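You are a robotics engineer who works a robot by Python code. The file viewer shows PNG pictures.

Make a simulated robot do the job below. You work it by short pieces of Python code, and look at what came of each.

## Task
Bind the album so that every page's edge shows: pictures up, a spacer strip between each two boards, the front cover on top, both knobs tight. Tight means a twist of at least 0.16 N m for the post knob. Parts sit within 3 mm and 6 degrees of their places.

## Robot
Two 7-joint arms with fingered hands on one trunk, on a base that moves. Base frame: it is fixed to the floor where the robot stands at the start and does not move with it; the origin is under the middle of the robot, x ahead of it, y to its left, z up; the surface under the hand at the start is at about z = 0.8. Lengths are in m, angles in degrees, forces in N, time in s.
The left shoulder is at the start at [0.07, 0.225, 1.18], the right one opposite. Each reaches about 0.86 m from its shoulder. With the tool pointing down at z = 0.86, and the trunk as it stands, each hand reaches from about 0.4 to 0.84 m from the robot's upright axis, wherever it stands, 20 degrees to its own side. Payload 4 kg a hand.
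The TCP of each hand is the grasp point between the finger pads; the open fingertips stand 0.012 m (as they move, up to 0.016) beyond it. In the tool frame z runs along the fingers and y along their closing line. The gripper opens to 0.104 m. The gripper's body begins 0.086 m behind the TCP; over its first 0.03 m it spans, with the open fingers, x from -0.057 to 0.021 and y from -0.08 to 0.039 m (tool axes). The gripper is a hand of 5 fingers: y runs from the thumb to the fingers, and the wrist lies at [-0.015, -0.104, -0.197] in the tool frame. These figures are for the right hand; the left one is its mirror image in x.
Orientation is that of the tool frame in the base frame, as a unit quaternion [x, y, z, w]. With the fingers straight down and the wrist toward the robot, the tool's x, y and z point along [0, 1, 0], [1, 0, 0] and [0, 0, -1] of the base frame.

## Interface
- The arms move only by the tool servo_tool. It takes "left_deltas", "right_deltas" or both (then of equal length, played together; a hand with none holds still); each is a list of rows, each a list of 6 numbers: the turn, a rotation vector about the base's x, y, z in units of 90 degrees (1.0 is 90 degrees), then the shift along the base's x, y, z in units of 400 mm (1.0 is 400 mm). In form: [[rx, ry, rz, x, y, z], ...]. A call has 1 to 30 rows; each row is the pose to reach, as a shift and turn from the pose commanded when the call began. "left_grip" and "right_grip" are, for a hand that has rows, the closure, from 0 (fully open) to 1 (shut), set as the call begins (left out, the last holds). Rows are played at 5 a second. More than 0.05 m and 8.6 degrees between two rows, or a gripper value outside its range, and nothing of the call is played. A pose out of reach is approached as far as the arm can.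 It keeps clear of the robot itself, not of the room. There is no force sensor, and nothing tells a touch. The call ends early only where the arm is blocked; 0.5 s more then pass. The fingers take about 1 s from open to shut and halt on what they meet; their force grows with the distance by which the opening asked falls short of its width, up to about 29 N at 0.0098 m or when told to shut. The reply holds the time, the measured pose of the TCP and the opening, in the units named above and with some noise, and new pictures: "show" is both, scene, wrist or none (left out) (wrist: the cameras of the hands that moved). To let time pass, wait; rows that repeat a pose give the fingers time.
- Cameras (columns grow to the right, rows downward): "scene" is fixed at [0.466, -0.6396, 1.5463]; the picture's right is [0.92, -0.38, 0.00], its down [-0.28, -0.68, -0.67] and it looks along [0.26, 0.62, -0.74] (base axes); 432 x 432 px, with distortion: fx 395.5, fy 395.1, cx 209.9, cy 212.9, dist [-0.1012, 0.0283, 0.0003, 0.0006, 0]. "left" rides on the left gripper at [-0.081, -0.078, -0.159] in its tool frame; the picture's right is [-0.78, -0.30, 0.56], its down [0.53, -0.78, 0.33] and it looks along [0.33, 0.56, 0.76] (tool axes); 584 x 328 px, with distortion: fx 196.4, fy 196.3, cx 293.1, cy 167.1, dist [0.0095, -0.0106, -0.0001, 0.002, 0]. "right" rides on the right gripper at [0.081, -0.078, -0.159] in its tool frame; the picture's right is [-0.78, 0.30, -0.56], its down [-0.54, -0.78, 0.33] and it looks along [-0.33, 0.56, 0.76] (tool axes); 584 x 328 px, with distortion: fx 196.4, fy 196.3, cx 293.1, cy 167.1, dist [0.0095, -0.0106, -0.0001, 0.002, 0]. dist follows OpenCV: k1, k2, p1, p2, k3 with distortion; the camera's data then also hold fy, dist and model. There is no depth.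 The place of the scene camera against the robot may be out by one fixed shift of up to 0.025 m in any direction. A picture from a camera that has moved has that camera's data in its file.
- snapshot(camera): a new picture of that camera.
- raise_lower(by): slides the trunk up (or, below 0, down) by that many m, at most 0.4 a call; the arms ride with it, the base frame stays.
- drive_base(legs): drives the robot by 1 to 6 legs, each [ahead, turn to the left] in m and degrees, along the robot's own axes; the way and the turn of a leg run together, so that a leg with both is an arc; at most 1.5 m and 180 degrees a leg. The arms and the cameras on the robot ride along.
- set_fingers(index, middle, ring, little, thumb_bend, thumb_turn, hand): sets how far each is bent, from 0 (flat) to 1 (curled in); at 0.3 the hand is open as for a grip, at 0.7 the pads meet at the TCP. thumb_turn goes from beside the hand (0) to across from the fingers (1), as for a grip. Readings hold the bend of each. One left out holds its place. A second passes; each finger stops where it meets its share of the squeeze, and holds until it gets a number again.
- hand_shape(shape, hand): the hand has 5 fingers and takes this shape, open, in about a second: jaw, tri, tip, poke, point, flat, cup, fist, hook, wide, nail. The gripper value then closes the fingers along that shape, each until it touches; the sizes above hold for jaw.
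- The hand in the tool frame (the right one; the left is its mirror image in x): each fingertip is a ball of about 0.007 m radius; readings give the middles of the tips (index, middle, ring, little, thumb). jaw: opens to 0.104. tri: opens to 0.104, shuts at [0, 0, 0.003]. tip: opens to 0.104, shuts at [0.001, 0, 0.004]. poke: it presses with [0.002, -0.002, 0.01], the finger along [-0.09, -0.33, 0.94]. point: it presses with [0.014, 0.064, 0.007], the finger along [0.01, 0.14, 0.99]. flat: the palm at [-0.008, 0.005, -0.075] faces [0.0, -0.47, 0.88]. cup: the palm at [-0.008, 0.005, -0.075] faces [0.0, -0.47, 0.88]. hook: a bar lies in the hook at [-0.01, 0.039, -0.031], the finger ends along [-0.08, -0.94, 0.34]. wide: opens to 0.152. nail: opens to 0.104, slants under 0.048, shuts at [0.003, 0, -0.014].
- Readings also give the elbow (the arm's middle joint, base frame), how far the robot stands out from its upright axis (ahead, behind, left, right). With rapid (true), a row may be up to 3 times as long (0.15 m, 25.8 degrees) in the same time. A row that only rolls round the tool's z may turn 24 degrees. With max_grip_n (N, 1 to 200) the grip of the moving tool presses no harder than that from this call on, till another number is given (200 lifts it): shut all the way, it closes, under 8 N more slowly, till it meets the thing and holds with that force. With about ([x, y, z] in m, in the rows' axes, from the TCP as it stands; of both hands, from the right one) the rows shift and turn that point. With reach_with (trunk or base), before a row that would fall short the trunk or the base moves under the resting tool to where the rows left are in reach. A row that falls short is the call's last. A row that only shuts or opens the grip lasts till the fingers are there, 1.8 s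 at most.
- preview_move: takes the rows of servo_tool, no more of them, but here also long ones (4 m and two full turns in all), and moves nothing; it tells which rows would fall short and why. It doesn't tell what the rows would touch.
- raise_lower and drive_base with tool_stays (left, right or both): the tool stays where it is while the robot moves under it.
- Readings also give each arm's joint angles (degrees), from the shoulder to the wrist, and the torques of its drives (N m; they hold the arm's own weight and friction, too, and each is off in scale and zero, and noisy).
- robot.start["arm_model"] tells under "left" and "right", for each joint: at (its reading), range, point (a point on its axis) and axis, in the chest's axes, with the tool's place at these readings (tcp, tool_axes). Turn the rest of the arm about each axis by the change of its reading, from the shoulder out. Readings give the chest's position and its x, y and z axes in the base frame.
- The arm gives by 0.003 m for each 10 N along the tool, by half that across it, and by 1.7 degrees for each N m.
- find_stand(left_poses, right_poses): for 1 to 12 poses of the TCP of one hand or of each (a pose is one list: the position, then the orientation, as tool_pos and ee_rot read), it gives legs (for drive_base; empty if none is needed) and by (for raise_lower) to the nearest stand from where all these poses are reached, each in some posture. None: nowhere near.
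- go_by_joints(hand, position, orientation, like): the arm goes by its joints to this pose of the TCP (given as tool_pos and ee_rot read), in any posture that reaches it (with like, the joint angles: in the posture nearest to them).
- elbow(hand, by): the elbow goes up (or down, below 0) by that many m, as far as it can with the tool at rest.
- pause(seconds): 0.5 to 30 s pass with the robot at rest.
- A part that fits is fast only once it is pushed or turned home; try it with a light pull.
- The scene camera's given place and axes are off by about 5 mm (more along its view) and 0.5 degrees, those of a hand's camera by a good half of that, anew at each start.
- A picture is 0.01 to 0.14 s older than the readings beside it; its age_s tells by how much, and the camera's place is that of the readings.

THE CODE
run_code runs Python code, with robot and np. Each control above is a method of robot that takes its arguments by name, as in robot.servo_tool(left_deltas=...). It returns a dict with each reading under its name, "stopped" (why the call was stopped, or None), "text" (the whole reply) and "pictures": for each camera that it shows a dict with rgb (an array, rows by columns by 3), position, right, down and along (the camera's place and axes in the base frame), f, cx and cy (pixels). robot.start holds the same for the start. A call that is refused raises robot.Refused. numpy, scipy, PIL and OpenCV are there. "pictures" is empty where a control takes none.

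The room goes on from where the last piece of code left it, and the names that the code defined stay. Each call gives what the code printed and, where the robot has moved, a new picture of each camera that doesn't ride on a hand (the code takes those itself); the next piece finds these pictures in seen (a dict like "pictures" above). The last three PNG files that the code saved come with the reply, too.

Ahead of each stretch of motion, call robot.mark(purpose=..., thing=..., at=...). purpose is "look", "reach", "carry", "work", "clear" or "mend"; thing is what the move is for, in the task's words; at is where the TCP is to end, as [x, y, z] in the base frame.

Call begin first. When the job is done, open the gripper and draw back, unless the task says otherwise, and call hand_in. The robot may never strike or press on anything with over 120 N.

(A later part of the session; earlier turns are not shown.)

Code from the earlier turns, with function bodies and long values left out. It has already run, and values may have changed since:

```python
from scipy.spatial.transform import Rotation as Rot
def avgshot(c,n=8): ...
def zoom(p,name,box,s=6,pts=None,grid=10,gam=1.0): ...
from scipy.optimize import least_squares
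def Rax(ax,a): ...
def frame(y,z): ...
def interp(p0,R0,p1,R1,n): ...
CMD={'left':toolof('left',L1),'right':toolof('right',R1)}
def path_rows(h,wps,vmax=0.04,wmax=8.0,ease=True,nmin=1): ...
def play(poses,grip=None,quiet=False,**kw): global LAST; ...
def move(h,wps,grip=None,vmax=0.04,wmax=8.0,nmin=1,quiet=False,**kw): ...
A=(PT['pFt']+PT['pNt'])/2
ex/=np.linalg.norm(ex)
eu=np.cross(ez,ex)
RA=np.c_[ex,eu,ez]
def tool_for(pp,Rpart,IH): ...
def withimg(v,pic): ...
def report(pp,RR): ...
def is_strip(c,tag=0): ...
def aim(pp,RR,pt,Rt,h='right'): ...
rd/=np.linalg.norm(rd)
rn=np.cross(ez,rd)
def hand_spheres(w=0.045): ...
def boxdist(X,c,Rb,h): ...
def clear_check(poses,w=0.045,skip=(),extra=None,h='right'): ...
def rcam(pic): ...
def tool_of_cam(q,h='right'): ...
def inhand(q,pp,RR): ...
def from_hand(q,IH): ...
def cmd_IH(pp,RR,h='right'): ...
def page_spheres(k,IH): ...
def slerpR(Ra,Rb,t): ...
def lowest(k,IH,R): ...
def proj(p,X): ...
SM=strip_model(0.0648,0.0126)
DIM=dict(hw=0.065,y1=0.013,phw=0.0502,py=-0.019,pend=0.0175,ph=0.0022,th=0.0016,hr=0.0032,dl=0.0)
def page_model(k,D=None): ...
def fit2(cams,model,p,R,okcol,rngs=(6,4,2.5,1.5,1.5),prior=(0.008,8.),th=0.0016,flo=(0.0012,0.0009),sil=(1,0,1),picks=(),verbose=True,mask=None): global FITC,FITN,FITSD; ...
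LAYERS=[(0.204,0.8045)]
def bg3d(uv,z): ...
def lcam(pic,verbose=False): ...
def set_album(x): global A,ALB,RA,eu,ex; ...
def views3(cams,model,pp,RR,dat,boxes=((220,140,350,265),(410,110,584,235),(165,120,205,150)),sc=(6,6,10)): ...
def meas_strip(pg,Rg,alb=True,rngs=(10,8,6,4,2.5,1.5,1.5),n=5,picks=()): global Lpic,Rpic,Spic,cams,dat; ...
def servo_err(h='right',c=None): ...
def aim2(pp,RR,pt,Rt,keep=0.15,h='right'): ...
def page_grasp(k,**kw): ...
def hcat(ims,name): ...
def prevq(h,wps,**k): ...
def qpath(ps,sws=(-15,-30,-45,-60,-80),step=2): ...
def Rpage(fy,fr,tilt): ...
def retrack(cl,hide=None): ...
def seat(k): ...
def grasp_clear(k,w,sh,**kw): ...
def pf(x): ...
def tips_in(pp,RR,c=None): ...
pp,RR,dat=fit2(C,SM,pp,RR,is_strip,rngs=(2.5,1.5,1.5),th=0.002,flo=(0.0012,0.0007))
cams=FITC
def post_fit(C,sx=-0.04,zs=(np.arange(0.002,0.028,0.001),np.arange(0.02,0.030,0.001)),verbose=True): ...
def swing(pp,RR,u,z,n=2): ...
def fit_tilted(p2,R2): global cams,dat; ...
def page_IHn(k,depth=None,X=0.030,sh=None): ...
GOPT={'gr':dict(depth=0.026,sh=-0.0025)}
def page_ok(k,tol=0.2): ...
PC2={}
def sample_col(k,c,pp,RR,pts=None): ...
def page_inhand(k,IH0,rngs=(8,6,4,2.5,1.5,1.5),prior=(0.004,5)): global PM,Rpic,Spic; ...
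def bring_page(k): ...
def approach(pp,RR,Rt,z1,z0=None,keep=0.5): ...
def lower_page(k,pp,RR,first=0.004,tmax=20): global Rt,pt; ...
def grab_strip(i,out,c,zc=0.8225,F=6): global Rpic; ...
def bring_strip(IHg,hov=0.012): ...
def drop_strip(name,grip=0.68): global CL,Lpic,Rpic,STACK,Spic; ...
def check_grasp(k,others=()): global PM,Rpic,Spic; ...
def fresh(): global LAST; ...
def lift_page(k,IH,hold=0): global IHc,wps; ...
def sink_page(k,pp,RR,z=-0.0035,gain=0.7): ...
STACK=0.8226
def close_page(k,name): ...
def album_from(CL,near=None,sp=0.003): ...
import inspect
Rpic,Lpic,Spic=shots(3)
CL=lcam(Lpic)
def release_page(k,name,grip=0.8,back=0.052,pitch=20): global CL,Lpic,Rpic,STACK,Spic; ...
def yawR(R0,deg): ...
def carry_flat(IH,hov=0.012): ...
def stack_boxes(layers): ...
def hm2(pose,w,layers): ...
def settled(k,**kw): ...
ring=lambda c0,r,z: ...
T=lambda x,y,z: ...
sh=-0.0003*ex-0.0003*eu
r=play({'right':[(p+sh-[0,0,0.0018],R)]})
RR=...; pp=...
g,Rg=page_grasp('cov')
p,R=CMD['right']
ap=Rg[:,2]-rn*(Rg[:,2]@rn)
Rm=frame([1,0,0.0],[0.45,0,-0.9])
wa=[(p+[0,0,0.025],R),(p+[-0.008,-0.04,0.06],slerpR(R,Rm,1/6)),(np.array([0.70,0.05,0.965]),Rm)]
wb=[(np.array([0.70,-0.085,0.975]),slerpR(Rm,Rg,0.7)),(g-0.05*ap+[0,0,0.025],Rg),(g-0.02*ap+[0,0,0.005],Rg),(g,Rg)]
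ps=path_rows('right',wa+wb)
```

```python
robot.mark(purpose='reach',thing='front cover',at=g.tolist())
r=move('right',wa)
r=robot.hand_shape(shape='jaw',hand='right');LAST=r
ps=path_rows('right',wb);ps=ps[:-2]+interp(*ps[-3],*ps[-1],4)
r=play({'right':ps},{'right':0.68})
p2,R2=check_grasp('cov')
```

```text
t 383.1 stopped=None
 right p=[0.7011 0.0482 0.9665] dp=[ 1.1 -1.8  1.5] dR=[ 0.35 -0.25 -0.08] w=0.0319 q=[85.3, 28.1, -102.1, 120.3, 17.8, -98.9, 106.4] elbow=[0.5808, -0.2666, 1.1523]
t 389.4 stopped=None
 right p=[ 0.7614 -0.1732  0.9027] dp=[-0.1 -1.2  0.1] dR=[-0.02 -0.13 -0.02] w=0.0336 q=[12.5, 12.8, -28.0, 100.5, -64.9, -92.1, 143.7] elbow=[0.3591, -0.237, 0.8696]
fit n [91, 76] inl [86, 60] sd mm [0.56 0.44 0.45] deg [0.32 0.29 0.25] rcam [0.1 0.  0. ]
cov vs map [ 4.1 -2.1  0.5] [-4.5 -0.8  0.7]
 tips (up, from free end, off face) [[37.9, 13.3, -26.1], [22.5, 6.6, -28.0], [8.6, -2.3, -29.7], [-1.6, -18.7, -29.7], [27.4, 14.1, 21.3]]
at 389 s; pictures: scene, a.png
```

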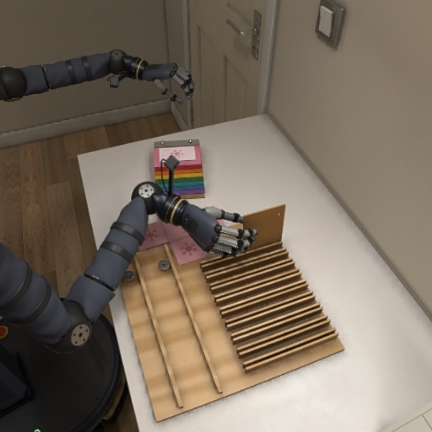

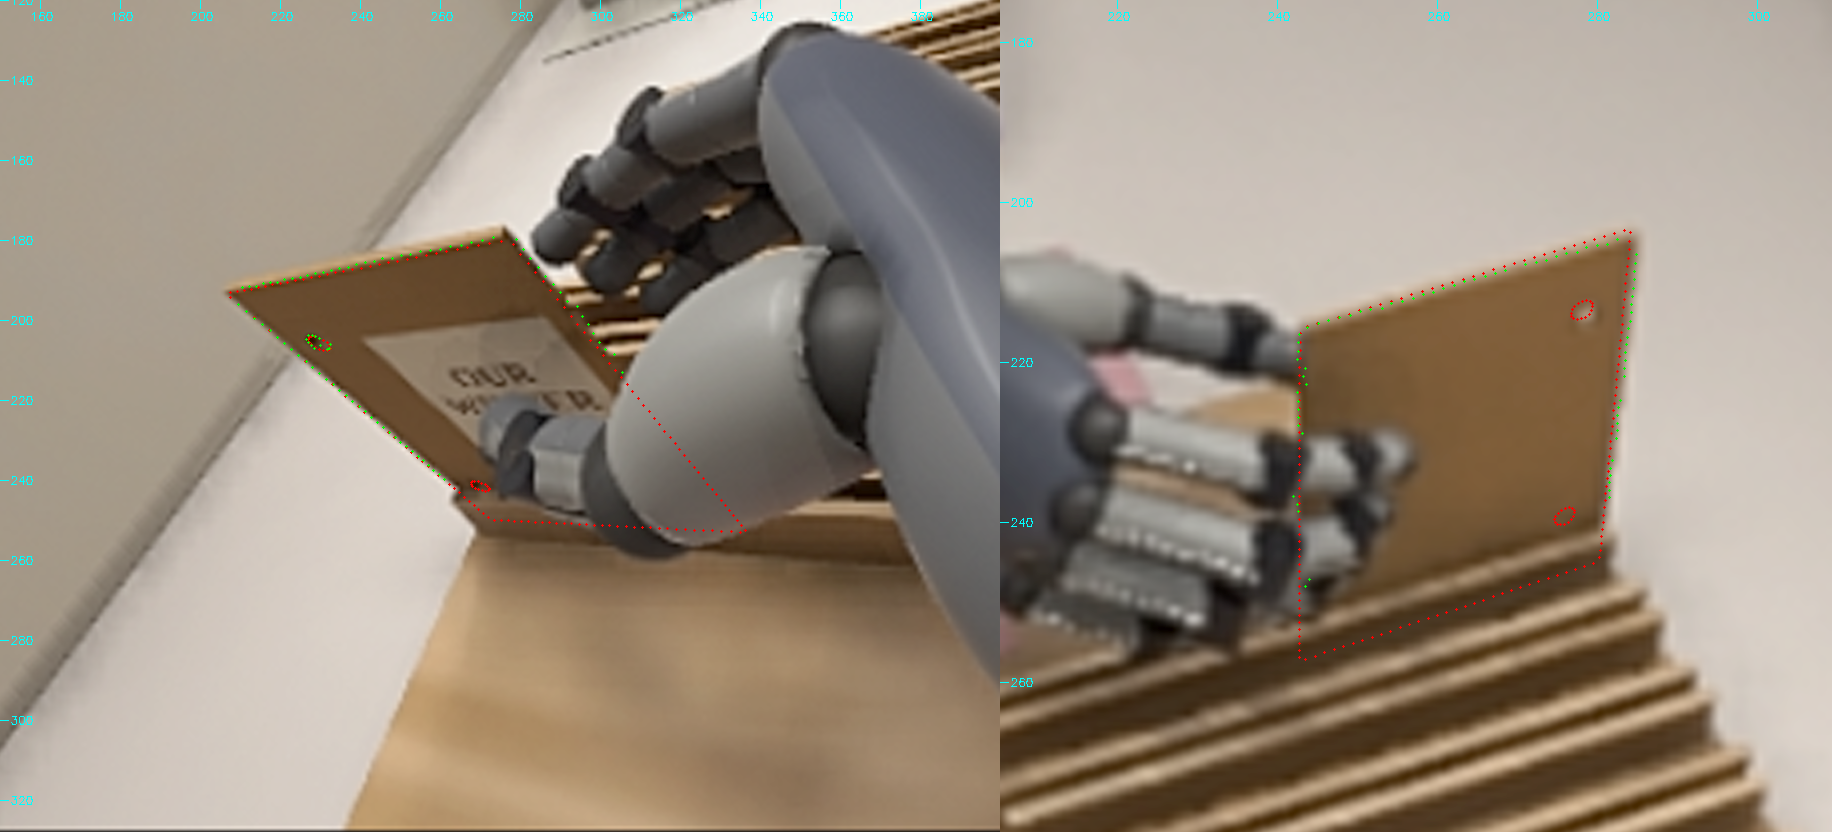

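```python
retrack(lcam(avgshot('left',8)))
p,R=CMD['right']
r=play({'right':[(p+0.0038*rd+0.001*rn,R)]})
GOPT['cov']={'depth':0.015}
close_page('cov','front cover')
pp,RR,IH=lift_page('cov',settled('cov',sh=0))
```

```text
album mm [11.83 -1.1 ] deg -4.42 sd [0.28 0.21] {'p0-1': (-0.24, 6), 'p0+1': (-0.1, 7), 't0': (0.55, 6), 'p1-1': (0.93, 7), 'p1+1': (0.48, 3), 't1': (-0.29, 4), 'edge': (-0.02, 31)}
t 389.9 stopped=None
 right p=[ 0.7645 -0.1714  0.9026] dp=[-0.8 -0.3  0. ] dR=[-0.    0.03 -0.03] w=0.0336 q=[13.0, 12.6, -27.9, 99.9, -64.8, -91.9, 143.7] elbow=[0.3621, -0.2351, 0.8699]
t 391.8 stopped=None
 right p=[ 0.7648 -0.1735  0.9016] dp=[-0.5 -2.4 -1. ] dR=[ 0.03 -0.05  0.14] w=0.0000 q=[12.9, 12.7, -27.9, 100.1, -64.8, -91.9, 143.6] elbow=[0.3604, -0.2321, 0.8651]
[[0.0046, 0.0034, 0.0037], [-0.0107, 0.0028, 0.0042], [-0.0277, 0.0013, 0.0004], [-0.0423, 0.0023, -0.0124], [-0.0007, -0.01, 0.0033]]
t 393.1 stopped=None
 right p=[ 0.767  -0.17    0.9378] dp=[1.7 1.1 0.2] dR=[0.09 0.03 0.03] w=0.0000 q=[14.9, 12.2, -26.8, 104.1, -64.2, -93.3, 137.6] elbow=[0.368, -0.2291, 0.871]
[[0.0084, 0.0002, 0.0044], [-0.01, 0.0021, 0.0046], [-0.0271, 0.0008, -0.0006], [-0.0416, 0.0011, -0.0124], [0.001, -0.0112, 0.003]]
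fit n [84, 3] inl [45, 3] sd mm [1.26 0.91 1.13] deg [0.25 0.57 0.26] rcam [-0.1  0.   0.2]
in hand vs guess: grip pt mm [ 18.2 -20.3 -13.6] rot(page axes) [-14.4  -9.4  12.8]
vs rack [-12.4   6.6  39.6] [ -6.2  14.6 -17. ]
clear {'slots': (0.017, 11), 'table': (0.016, 13), 'card1': (0.004, 14), 'card2': (0.027, 15), 'layer0': (0.033, 20), 'layer1': (0.029, 20), 'layer2': (0.025, 20), 'layer3': (0.021, 20), 'layer4': (0.017, 20), 'layer5': (0.013, 20), 'layer6': (0.009, 20), 'layer7': (0.006, 20), 'layer8': (0.009, 20)}
clear {'slots': (0.011, 1), 'card1': (0.036, 11)}
(True, 21, 'every row is in reach')
at 393 s; pictures: scene, a.png
```

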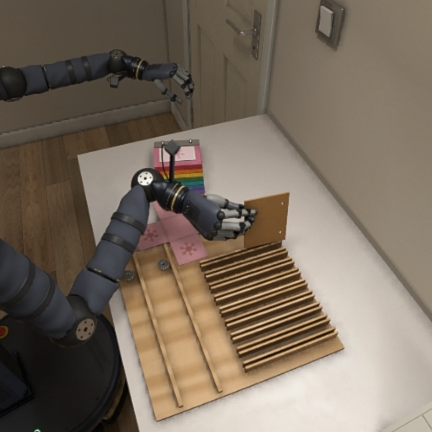

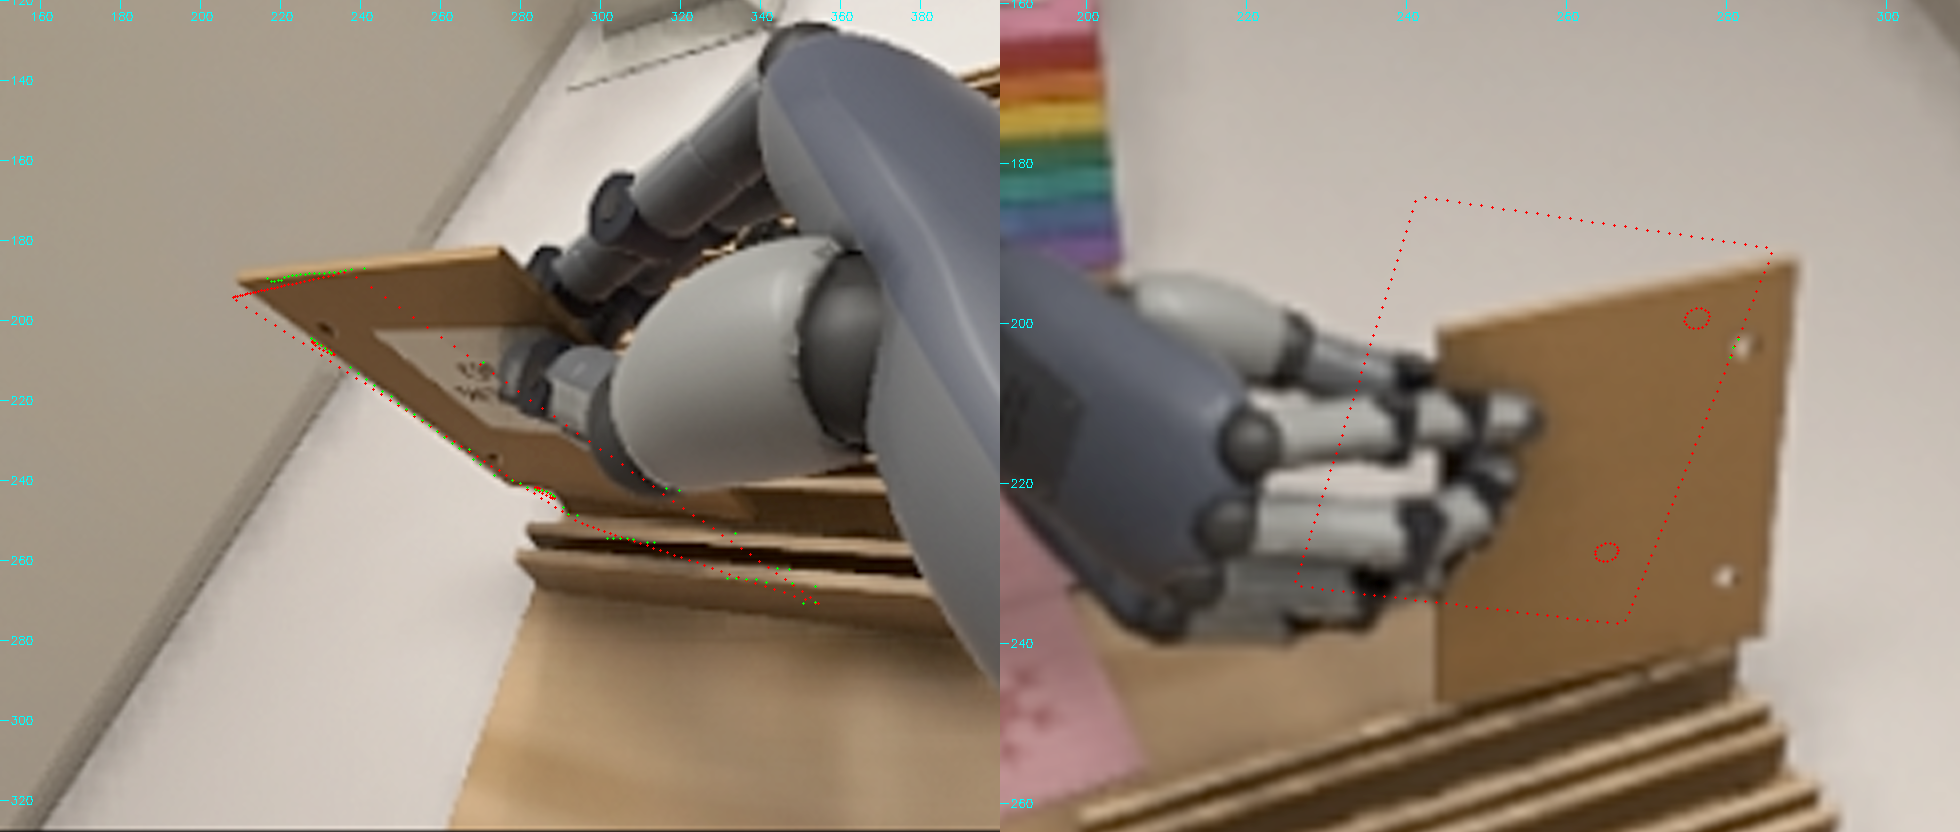

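```python
set_album(np.array([0.01287,-0.00125,np.radians(-3.07)]))
Rpic=avgshot('right',8);Spic=avgshot('scene',8);c=rcam(Rpic);s=withimg('S',Spic);L_=0.013-0.096
pk=[(0,(0.065,0.013,0),(209.3,190.3)),(0,(0.065,L_,0),(274.6,183.6)),(0,(-0.065,0.013,0),(277,240.3)),(0,(-0.065,L_,0),(337.8,249.2)),(0,(0.04,0,0),(231,202)),(0,(-0.04,0,0),(273,234.3)),
    (1,(0.065,L_,-0.001),(243.6,200.6)),(1,(0.065,0.013,-0.001),(288.7,191.5)),(1,(-0.065,0.013,-0.002),(284,239)),(1,(-0.065,L_,-0.002),(243.4,247)),(1,(0.04,0,-0.001),(281.9,202.8)),(1,(-0.04,0,-0.001),(279.4,231.5))]
IH0=settled('cov',sh=0);p0,R0=from_hand(c,IH0)
def pnp(C,pk,p0,R0):
    f=lambda x:np.concatenate([(proj(C[j],p0+x[:3]+Rot.from_rotvec(x[3:]).as_matrix()@R0@np.array(m,float))[0]-uv) for j,m,uv in pk])
    s_=least_squares(f,np.zeros(6),x_scale=0.001);print('res',s_.fun.round(1));return p0+s_.x[:3],Rot.from_rotvec(s_.x[3:]).as_matrix()@R0
pp,RR=pnp([c,s],pk,p0,R0);IH=inhand(c,pp,RR)
print('rot vs nominal',np.degrees(Rot.from_matrix(page_IHn('cov')[1].T@IH[1]).as_rotvec()).round(1))
tp,tR=tool_of_cam(c);tips=tp+np.array(LAST['right_fingertips'])@tR.T;q=(tips-pp)@RR;q[:,1]-=L_;print((q*1000).round(1))
PM=page_model('cov')
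hcat([zoom(Rpic,None,(190,160,360,275),7,pts=proj(c,pp+PM[0]@RR.T),gam=.8,grid=10),zoom(Spic,None,(230,180,300,260),10,pts=proj(s,pp+PM[0]@RR.T),gam=.8,grid=10)],'a.png')
```

```text
res [-1.4 -0.8 -0.4 -0.1  0.1  0.7  1.6  0.9  0.7 -0.1  0.7 -0.2  0.3  0.  -0.3 -0.2  1.1 -0.2  1.2  1.2 -0.  -0.4  0.7 -0.1]
rot vs nominal [-5.3 -8.6 -0.5]
[[ 34.5  19.8  -6.2]
 [ 17.2  13.6  -8.5]
 [  3.    2.7  -7.7]
 [ -6.4 -13.4  -8.3]
 [ 27.8  15.9   5. ]]
at 393 s; pictures: a.png
```

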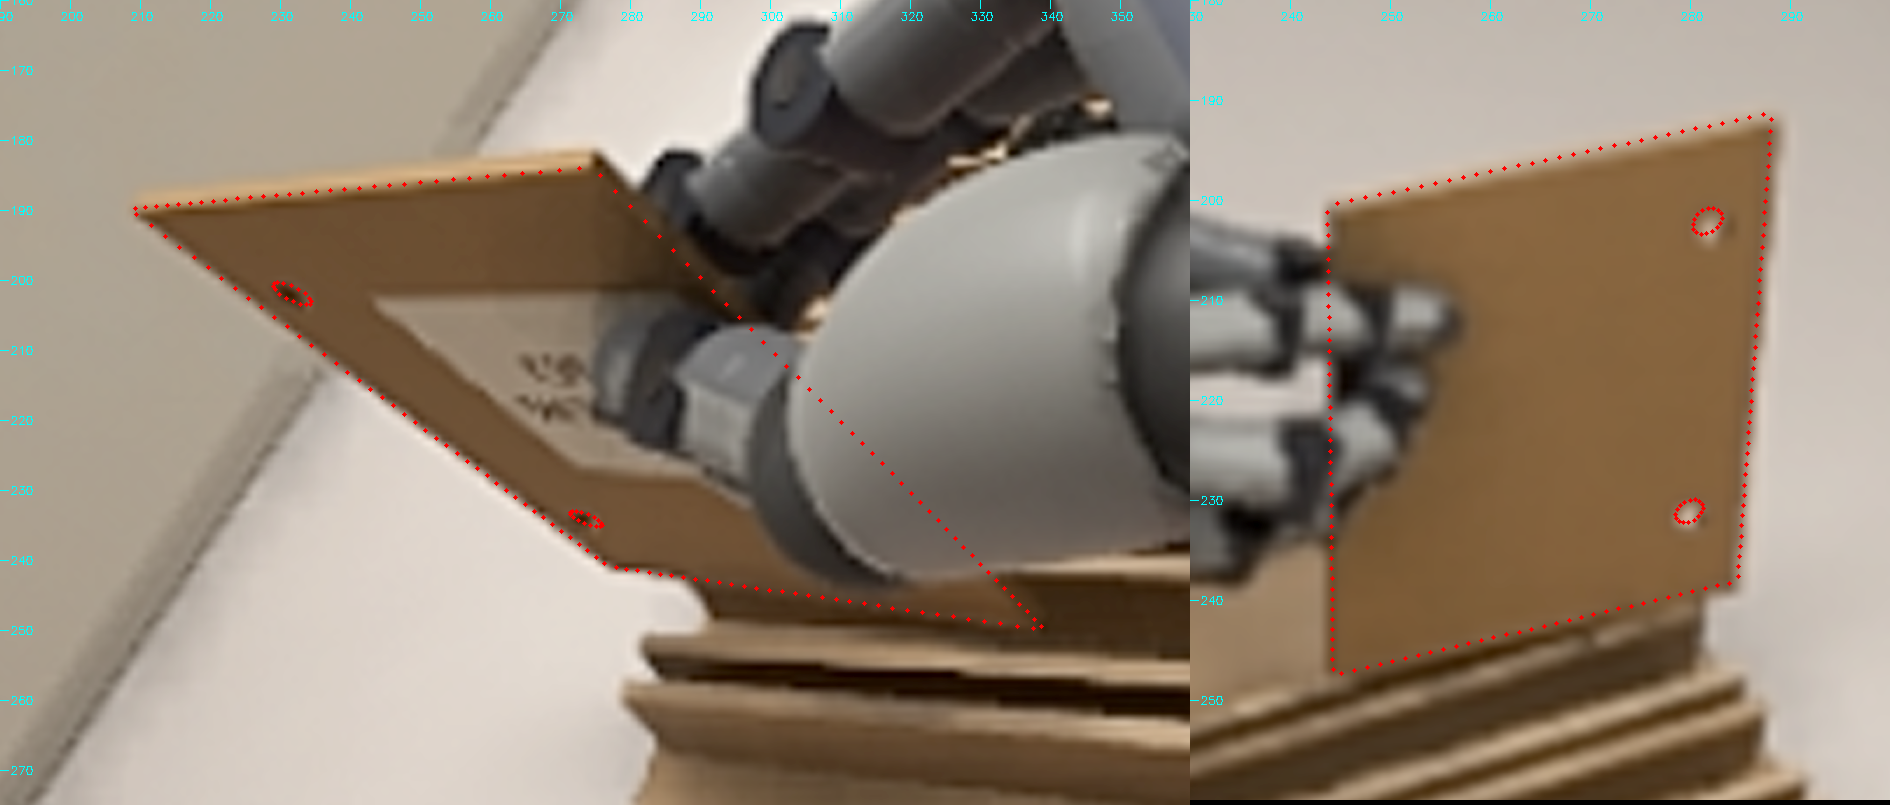

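```python
L3=[(l,t+0.0006) for l,t in LAYERS];print(L3[-1])
def hand_sph_now():
    Sp=hand_spheres(0.0).copy();t=np.array(LAST['right_fingertips'])
    for i in range(4):
        d=t[i]-Sp[4*i,:3];Sp[4*i:4*i+3,:3]+=d*np.array([1,0.7,0.4])[:,None]
    return Sp
def hm3(pose,layers,dy=0.0):
    Sp=hand_sph_now();Sp[:16,1]+=dy*np.tile([1,0.75,0.45,0],4);X=pose[0]+Sp[:,:3]@pose[1].T
    o=[((boxdist(X,b[0],b[1].T,b[2])-Sp[:,3]),k) for k,b in stack_boxes(layers).items()];d,k=min(o,key=lambda x:x[0].min());return float(round(d.min()*1000,1)),k,int(d.argmin())
for t in(16,18,20,22,24):
    print(t,[hm3(tool_for(A+[0,0,z/1000],RA@Rax([1,0,0],-t),IH),L3) for z in(-3.5,-5)],hm3(tool_for(A+[0,0,-0.004],RA@Rax([1,0,0],-t),IH),L3,0.008))
IHc=cmd_IH(pp,RR);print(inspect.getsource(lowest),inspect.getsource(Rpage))
```

```text
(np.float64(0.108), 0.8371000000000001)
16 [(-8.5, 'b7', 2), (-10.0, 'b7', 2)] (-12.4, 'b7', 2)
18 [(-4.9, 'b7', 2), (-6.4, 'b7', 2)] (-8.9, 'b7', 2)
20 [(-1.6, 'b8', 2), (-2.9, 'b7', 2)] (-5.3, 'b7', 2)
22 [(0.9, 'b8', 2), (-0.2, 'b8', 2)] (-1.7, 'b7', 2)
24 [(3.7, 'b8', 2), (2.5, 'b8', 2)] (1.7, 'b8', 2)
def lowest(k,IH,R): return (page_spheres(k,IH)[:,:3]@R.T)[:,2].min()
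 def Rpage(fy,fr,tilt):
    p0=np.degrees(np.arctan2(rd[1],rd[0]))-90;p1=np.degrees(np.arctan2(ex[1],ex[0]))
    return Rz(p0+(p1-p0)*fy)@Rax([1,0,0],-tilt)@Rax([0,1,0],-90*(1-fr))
at 393 s; pictures: none, as the robot has not moved
```

```python
k='cov';p,R=CMD['right']
ph,Rh=tool_for(A+RA@np.array([0,-0.018,0.036]),RA@Rax([1,0,0],-21),IHc)
w=[]
for (fy,fr,tl,x,y,zl) in((0.0,0.02,0,0.762,-0.155,0.856),(0.45,0.2,3,0.752,-0.08,0.868),(0.85,0.65,12,0.745,0.02,0.878)):
    Rm=Rpage(fy,fr,tl)@IHc[1].T;w.append((np.r_[x,y,zl-lowest(k,IHc,Rm)],Rm))
wps=w+[(ph+[0.0,-0.04,0.018],Rpage(1,0.94,19)@IHc[1].T),(ph,Rh)]
print([x[0].round(3) for x in wps]);ps=path_rows('right',wps)
clear_check(ps,0.002);clear_check(ps,0,extra=page_spheres(k,IHc));print(prevq('right',wps))
```

```text
[array([ 0.762, -0.155,  0.95 ]), array([ 0.752, -0.08 ,  0.96 ]), array([0.745, 0.02 , 0.939]), array([0.743, 0.107, 0.922]), array([0.743, 0.147, 0.904])]
clear {'layer7': (0.039, 17)}
clear {'slots': (0.014, 0), 'pNt': (0.031, 17), 'pFt': (0.032, 17)}
(True, 18, 'every row is in reach')
at 393 s; pictures: scene
```

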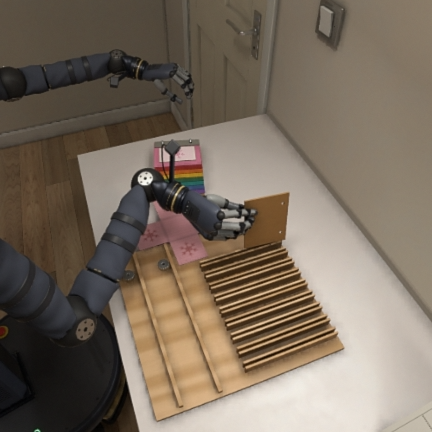

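```python
r=move('right',wps,vmax=0.035,wmax=7);p,R=CMD['right'];print(r['right_fingertips'])
Rpic=avgshot('right',6);Lpic=avgshot('left',6);CL=lcam(Lpic);c=rcam(Rpic);PM=page_model('cov');pg,Rg=p+R@IHc[0],R@IHc[1]
PC2['cov']=sample_col('cov',CL,pg,Rg,pts=[[0,-0.008,0],[-0.045,-0.02,0]])+sample_col('cov',c,pg,Rg,pts=[[0.05,-0.03,0]])
hcat([zoom(Rpic,None,(185,125,365,280),5,pts=proj(c,pg+PM[0]@Rg.T),gam=.8,grid=20),zoom(Lpic,None,(394,40,584,245),5,pts=proj(CL,pg+PM[0]@Rg.T),gam=.8,grid=20)],'a.png')
```

```text
t 397.6 stopped=None
 right p=[0.7421 0.1485 0.904 ] dp=[-1.2  1.6  0.3] dR=[-0.04 -0.01  0.14] w=0.0000 q=[47.7, 8.7, -30.1, 72.9, 58.7, -93.8, 134.9] elbow=[0.5177, -0.1805, 0.9724]
[[0.0084, 0.0002, 0.0044], [-0.01, 0.0021, 0.0046], [-0.0268, 0.0001, 0.0], [-0.0416, 0.0011, -0.0124], [0.001, -0.0105, 0.003]]
[[142. 100.  61.]
 [149. 109.  72.]]
[[132.  93.  51.]]
at 398 s; pictures: scene, a.png
```

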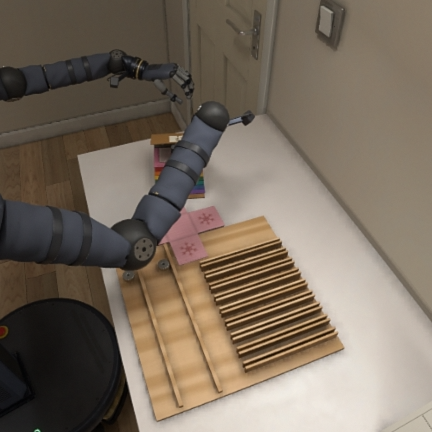

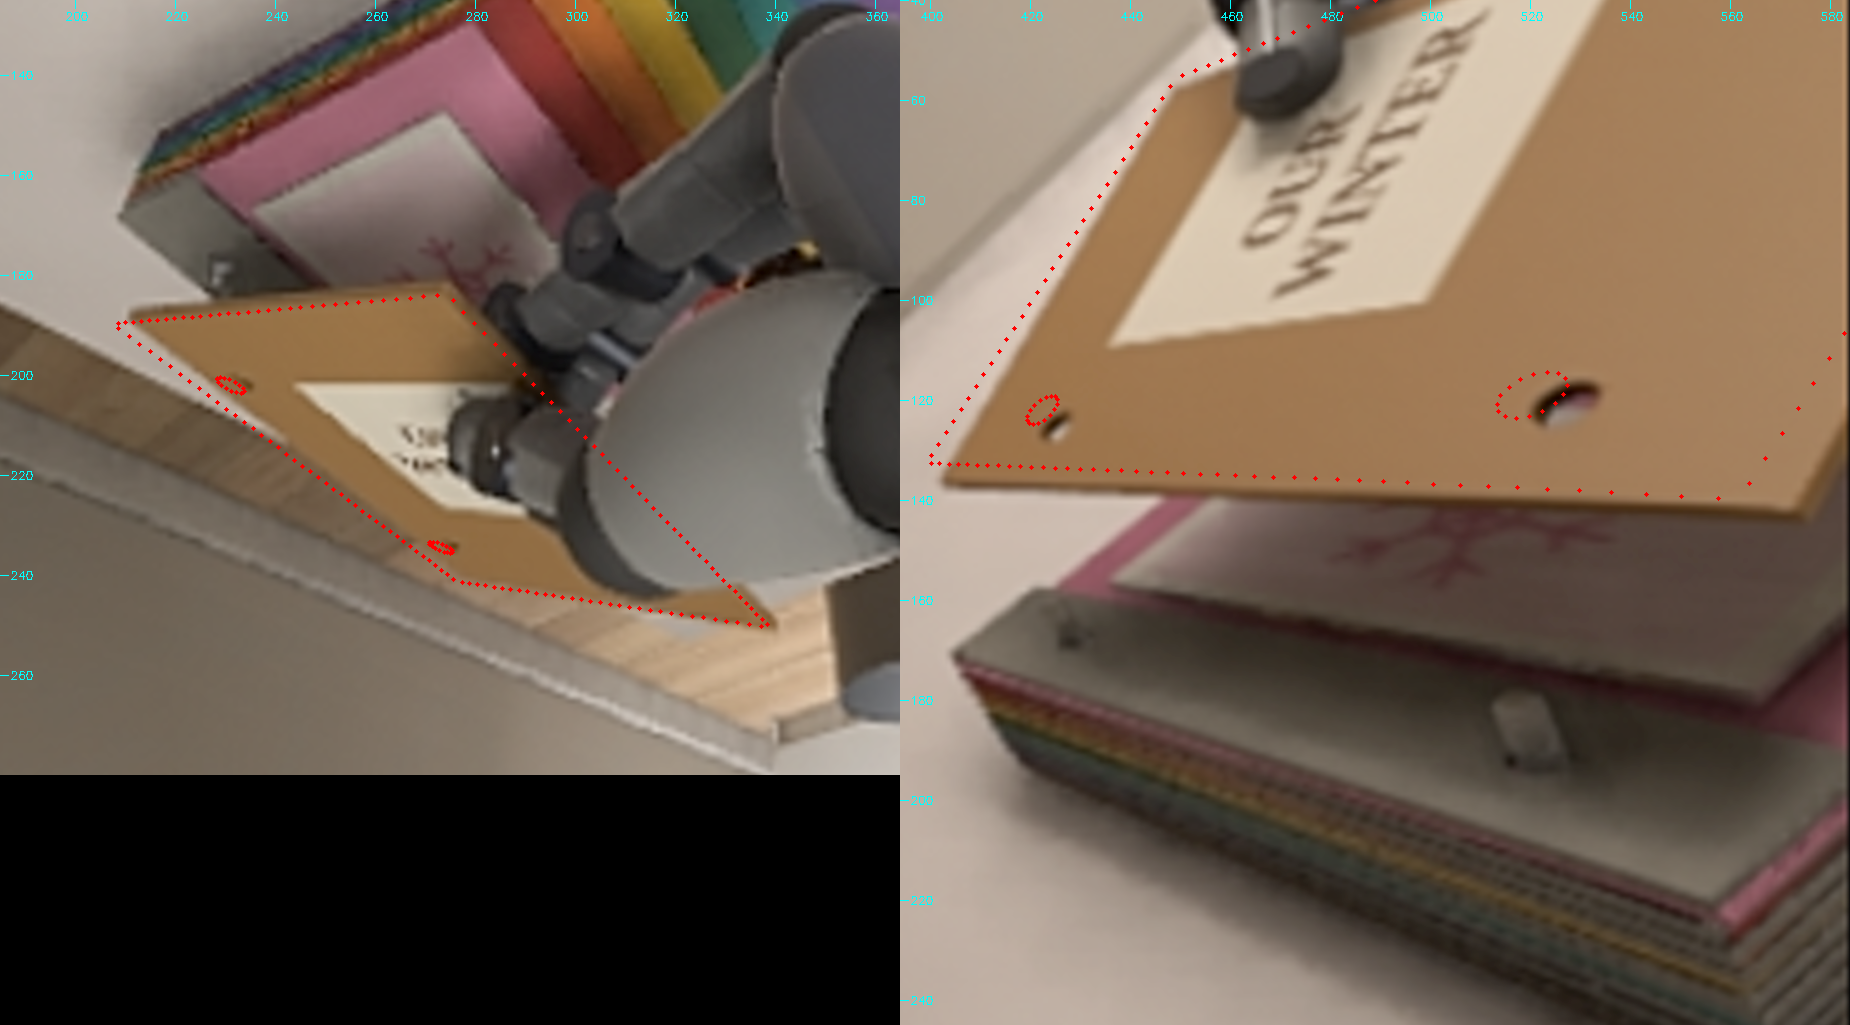

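```python
def meas_cov(pg,Rg,rngs=(4,2.5,1.5,1.5),new=True,picks=(),box=(394,110,584,245),th=0.0022):
    global cams,dat,PM,Rpic,Lpic,CL
    if new: Rpic=avgshot('right',6);Lpic=avgshot('left',6);CL=lcam(Lpic)
    PM=page_model('cov')
    def ok(c,tag):
        n=np.linalg.norm(c)+1e-6;return n>60 and np.linalg.norm(c/n-np.array([140,100,60.])/182.2)<0.11
    pp,RR,dat=fit2([rcam(Rpic),CL],PM,pg,Rg,ok,rngs=rngs,th=th,picks=picks,prior=(0.005,5),mask=lambda j,c,P:np.zeros(len(P),bool));cams=FITC;report(pp,RR)
    views3(cams,PM,pp,RR,dat,boxes=((195,165,355,265),box),sc=(5,6))
    return pp,RR
pk=[(1,(-0.04,0,0),(527.3,120.6)),(1,(0.04,0,0),(425,125)),(0,(0.04,0,0),(232.3,201.5)),(0,(-0.04,0,0),(274,234)),(1,(0.065,0.013,0),(402.3,136)),(1,(-0.065,0.013,0),(574,141.5)),(1,(0.065,L_,0),(448.3,58)),(0,(0.065,L_,0),(275,183.6)),(0,(-0.065,L_,0),(340,250))]
pg,Rg=pnp([c,CL],pk,pg,Rg)
pp,RR=meas_cov(pg,Rg,rngs=(2.5,1.5,1.5),new=False,box=(394,50,584,215))
```

```text
res [ 0.5 -0.   0.4 -0.4  0.7  0.1  0.9 -0.  -0.8 -0.4 -0.5  0.2  1.1 -0.1 -1.6 -0.4 -0.1  0.5]
fit n [134, 125] inl [99, 114] sd mm [0.22 0.41 0.25] deg [0.15 0.09 0.12] rcam [ 0.  -0.4 -1.3]
near hole [ -2.72 -18.43  34.18] far hole [ -2.74 -17.03  32.83] rot deg (about ex,u,z) [-23.     0.75   1.19]
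at 398 s; pictures: a.png
```

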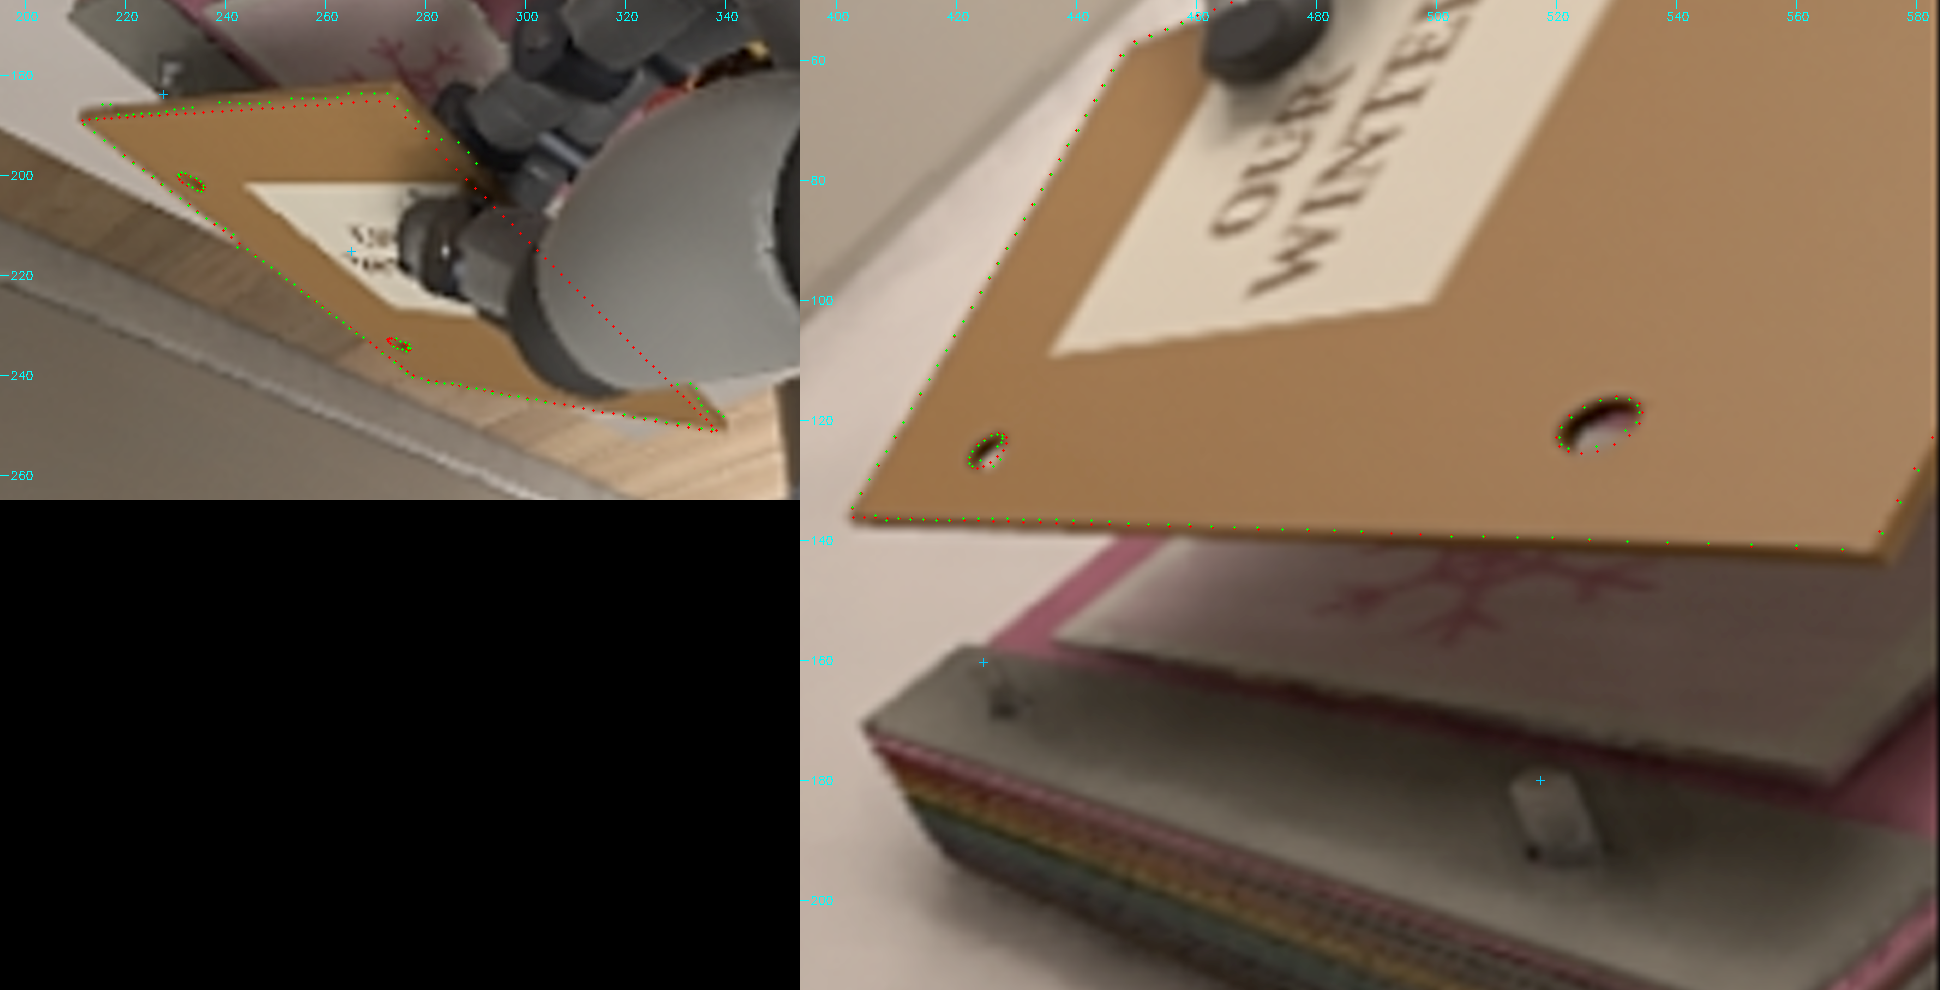

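```python
for th in(0.0016,0.0022,0.0026,0.003):
    p_,R_=meas_cov(pp,RR,rngs=(1.5,1.5),new=False,th=th)
e=servo_err('right');print(e)
for t in(20,22,24,26):
    o=[]
    for z in(-2.5,-4):
        tg=aim(pp,RR,A+[0,0,z/1000],RA@Rax([1,0,0],-t));o.append(hm3((tg[0]+e,tg[1]),L3))
    print(t,o)
hcat([zoom(Rpic,None,(200,170,300,250),10,gam=.8,grid=10),zoom(Lpic,None,(510,105,584,155),12,gam=.8,grid=10)],'a.png')
```

```text
fit n [126, 127] inl [113, 113] sd mm [0.22 0.41 0.25] deg [0.14 0.09 0.12] rcam [-0.  -0.3 -1. ]
near hole [ -2.69 -18.51  34.15] far hole [ -2.71 -16.98  32.73] rot deg (about ex,u,z) [-23.     0.78   1.28]
fit n [129, 127] inl [97, 113] sd mm [0.22 0.41 0.25] deg [0.15 0.09 0.12] rcam [ 0.1 -0.7 -1.5]
near hole [ -2.59 -18.61  34.04] far hole [ -2.62 -17.09  32.66] rot deg (about ex,u,z) [-23.12   0.75   1.27]
fit n [128, 127] inl [90, 113] sd mm [0.23 0.42 0.26] deg [0.15 0.09 0.12] rcam [-0.2 -0.1 -0.8]
near hole [ -2.77 -18.4   34.22] far hole [ -2.79 -16.95  32.81] rot deg (about ex,u,z) [-22.95   0.79   1.22]
fit n [111, 127] inl [103, 114] sd mm [0.22 0.41 0.25] deg [0.14 0.09 0.12] rcam [-0.3  0.4 -0.3]
near hole [ -2.91 -18.24  34.38] far hole [ -2.93 -16.79  32.91] rot deg (about ex,u,z) [-22.8    0.83   1.23]
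[-0.0011  0.0019 -0.0002]
20 [(-0.3, 'b7', 2), (-1.8, 'b7', 2)]
22 [(2.5, 'b8', 2), (1.4, 'b8', 2)]
24 [(5.4, 'b8', 2), (4.2, 'b8', 2)]
26 [(8.5, 'b8', 2), (7.2, 'b8', 2)]
at 398 s; pictures: a.png
```

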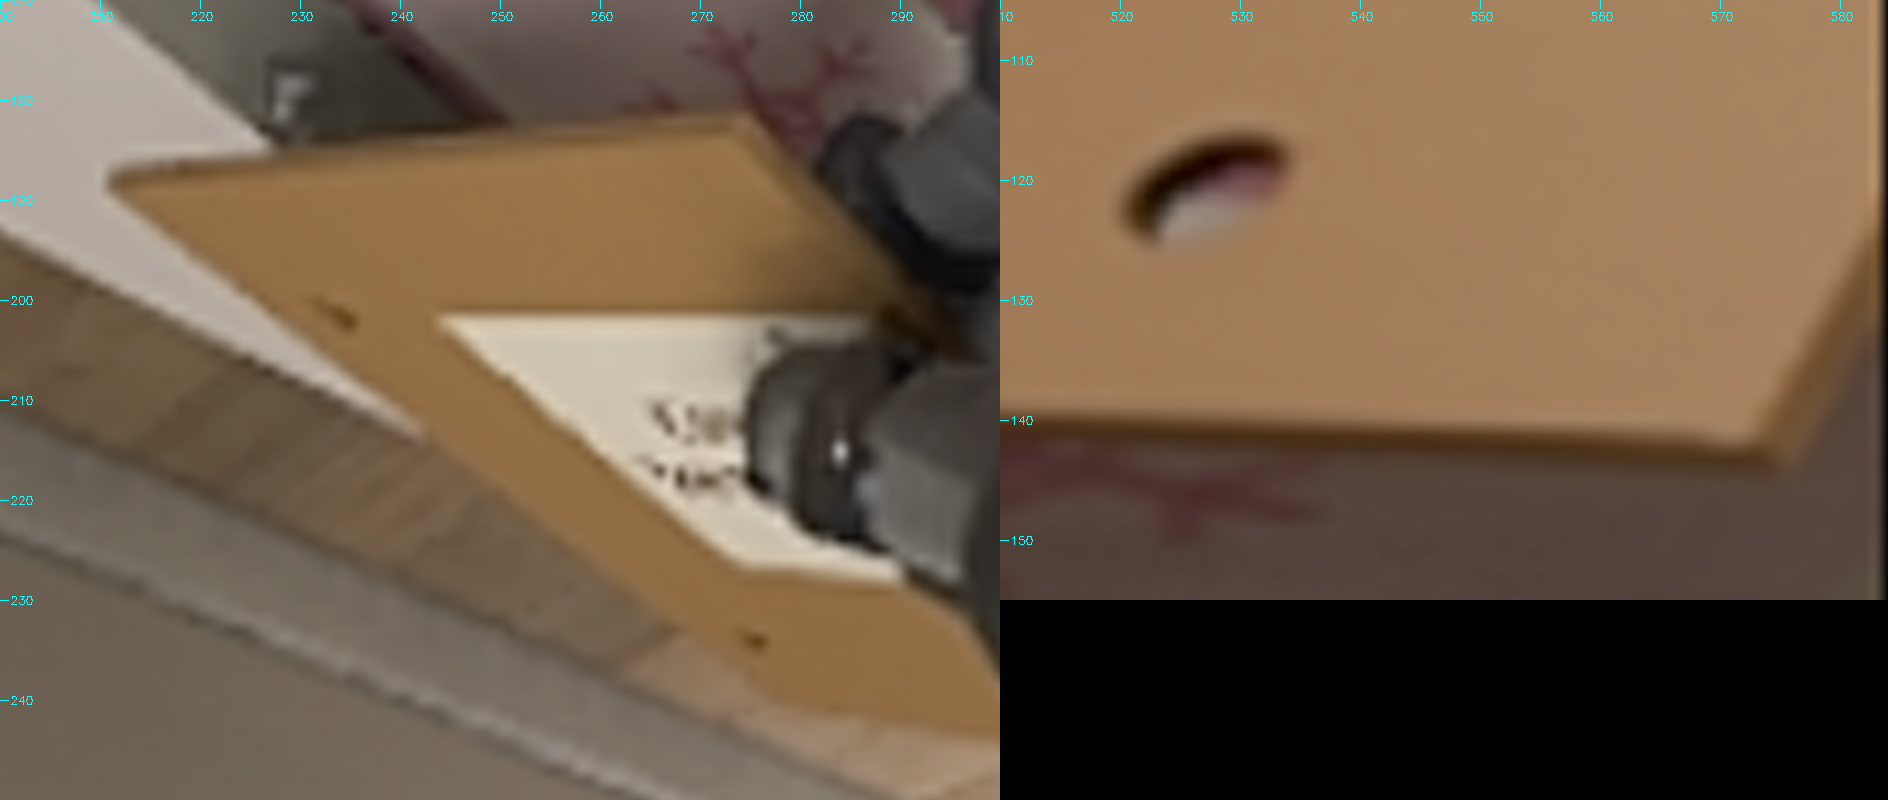

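```python
pp,RR=meas_cov(pp,RR,rngs=(1.5,1.5),new=False,th=0.0027)
Rt=RA@Rax([1,0,0],-22);pt=A+0.0004*eu+[0,0,0.0068];b=aim2(pp,RR,pt,Rt,keep=0.35);a=(b[0]+[0,0,0.007],b[1]);p,R=CMD['right']
r=play({'right':interp(p,R,*a,3)+interp(*a,*b,2)});print(r['right_fingertips'])
pp,RR=meas_cov(pt,Rt,rngs=(6,4,2.5,1.5,1.5),th=0.0027)
```

```text
fit n [125, 127] inl [89, 114] sd mm [0.22 0.41 0.25] deg [0.15 0.09 0.12] rcam [-0.3  0.1 -0.5]
near hole [ -2.86 -18.29  34.31] far hole [ -2.88 -16.88  32.89] rot deg (about ex,u,z) [-22.86   0.8    1.2 ]
servo err [-1.   1.8 -0.2]
t 399.0 stopped=None
 right p=[0.7502 0.1639 0.8747] dp=[ 1.3 -0.1 -1.5] dR=[0.24 0.04 0.02] w=0.0000 q=[47.5, 8.5, -34.2, 68.9, 59.2, -86.4, 133.9] elbow=[0.5141, -0.1766, 0.9695]
[[0.0057, 0.0048, 0.0049], [-0.0108, 0.0015, 0.004], [-0.0274, -0.0008, -0.0017], [-0.0416, 0.0011, -0.0124], [0.0023, -0.0078, 0.0017]]
fit n [50, 55] inl [33, 38] sd mm [0.58 0.61 0.49] deg [0.3  0.19 0.21] rcam [ 0.2 -0.2 -0.6]
near hole [ 0.83 -9.21  6.68] far hole [ 0.35 -0.78  4.28] rot deg (about ex,u,z) [-21.92   0.55   6.3 ]
at 399 s; pictures: scene, a.png
```

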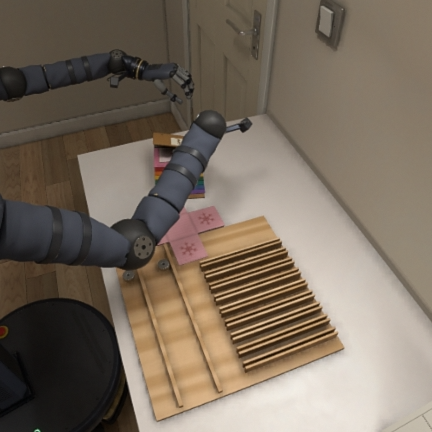

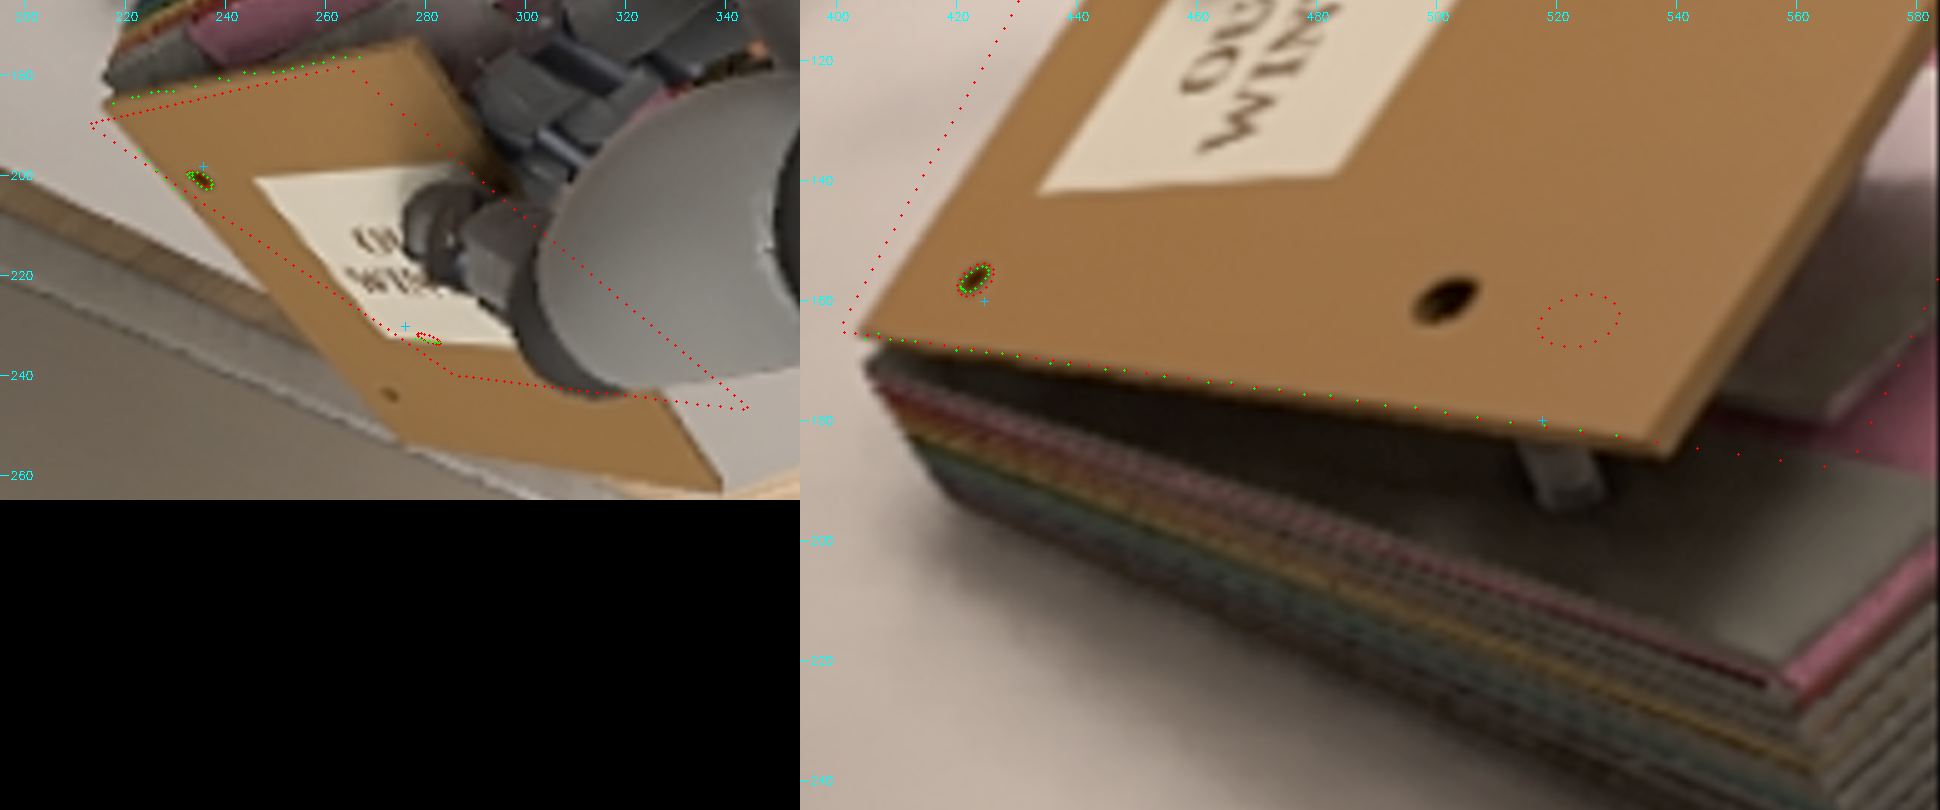

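```python
c=rcam(Rpic)
pk=[(1,(-0.04,0,0),(501.4,159.8)),(1,(0.04,0,0),(423,156.3)),(0,(0.04,0,0),(235,201)),(0,(-0.04,0,0),(273,244)),(1,(0.065,0.013,0),(403.3,165)),(1,(-0.065,0.013,0),(537,184)),(0,(0.065,0.013,0),(215.5,186.5)),(0,(-0.065,0.013,0),(275.5,253.5)),(0,(-0.065,L_,0),(339,263.5)),(0,(0.065,L_,0),(276.5,175.5))]
pg,Rg=pnp([c,CL],pk,pt,Rt)
pp,RR=meas_cov(pg,Rg,rngs=(2.5,1.5,1.5),new=False,th=0.0027)
tp,tR=tool_of_cam(FITC[0]);tips=tp+np.array(LAST['right_fingertips'])@tR.T;q=(tips-pp)@RR;q[:,1]-=L_;print((q*1000).round(1))
IH=inhand(FITC[0],pp,RR);print('rot vs nominal',np.degrees(Rot.from_matrix(page_IHn('cov')[1].T@IH[1]).as_rotvec()).round(1))
e=servo_err('right')
for t in(18,20,22,24):
    o=[]
    for z in(-2.5,-4):
        tg=aim(pp,RR,A+[0,0,z/1000],RA@Rax([1,0,0],-t));o.append(hm3((tg[0]+e,tg[1]),L3))
    print(t,o)
```

```text
res [ 1.5  0.4  0.4  0.   0.3  0.3 -0.2 -0.5 -0.1  0.1 -1.  -0.5 -0.8  0.1  0.2 -0.  -0.4  0.1 -0.1  0.1]
fit n [142, 140] inl [133, 129] sd mm [0.24 0.38 0.3 ] deg [0.14 0.09 0.11] rcam [-0.1  0.7 -1.1]
near hole [ 0.58  3.46 19.98] far hole [-0.87  0.17  5.17] rot deg (about ex,u,z) [-19.62  10.98  -0.51]
[[ 36.1  15.5  -6.4]
 [ 20.3   9.6  -6.6]
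 [  6.1  -0.9  -7.5]
 [ -3.5 -15.4 -11.6]
 [ 31.1  11.4   5.4]]
rot vs nominal [-5.2  3.   1.7]
18 [(1.3, 'b7', 6), (-0.2, 'b7', 6)]
20 [(4.6, 'b8', 2), (3.5, 'b8', 2)]
22 [(7.5, 'b8', 2), (6.3, 'b8', 2)]
24 [(10.6, 'b8', 2), (9.3, 'b8', 2)]
at 399 s; pictures: a.png
```

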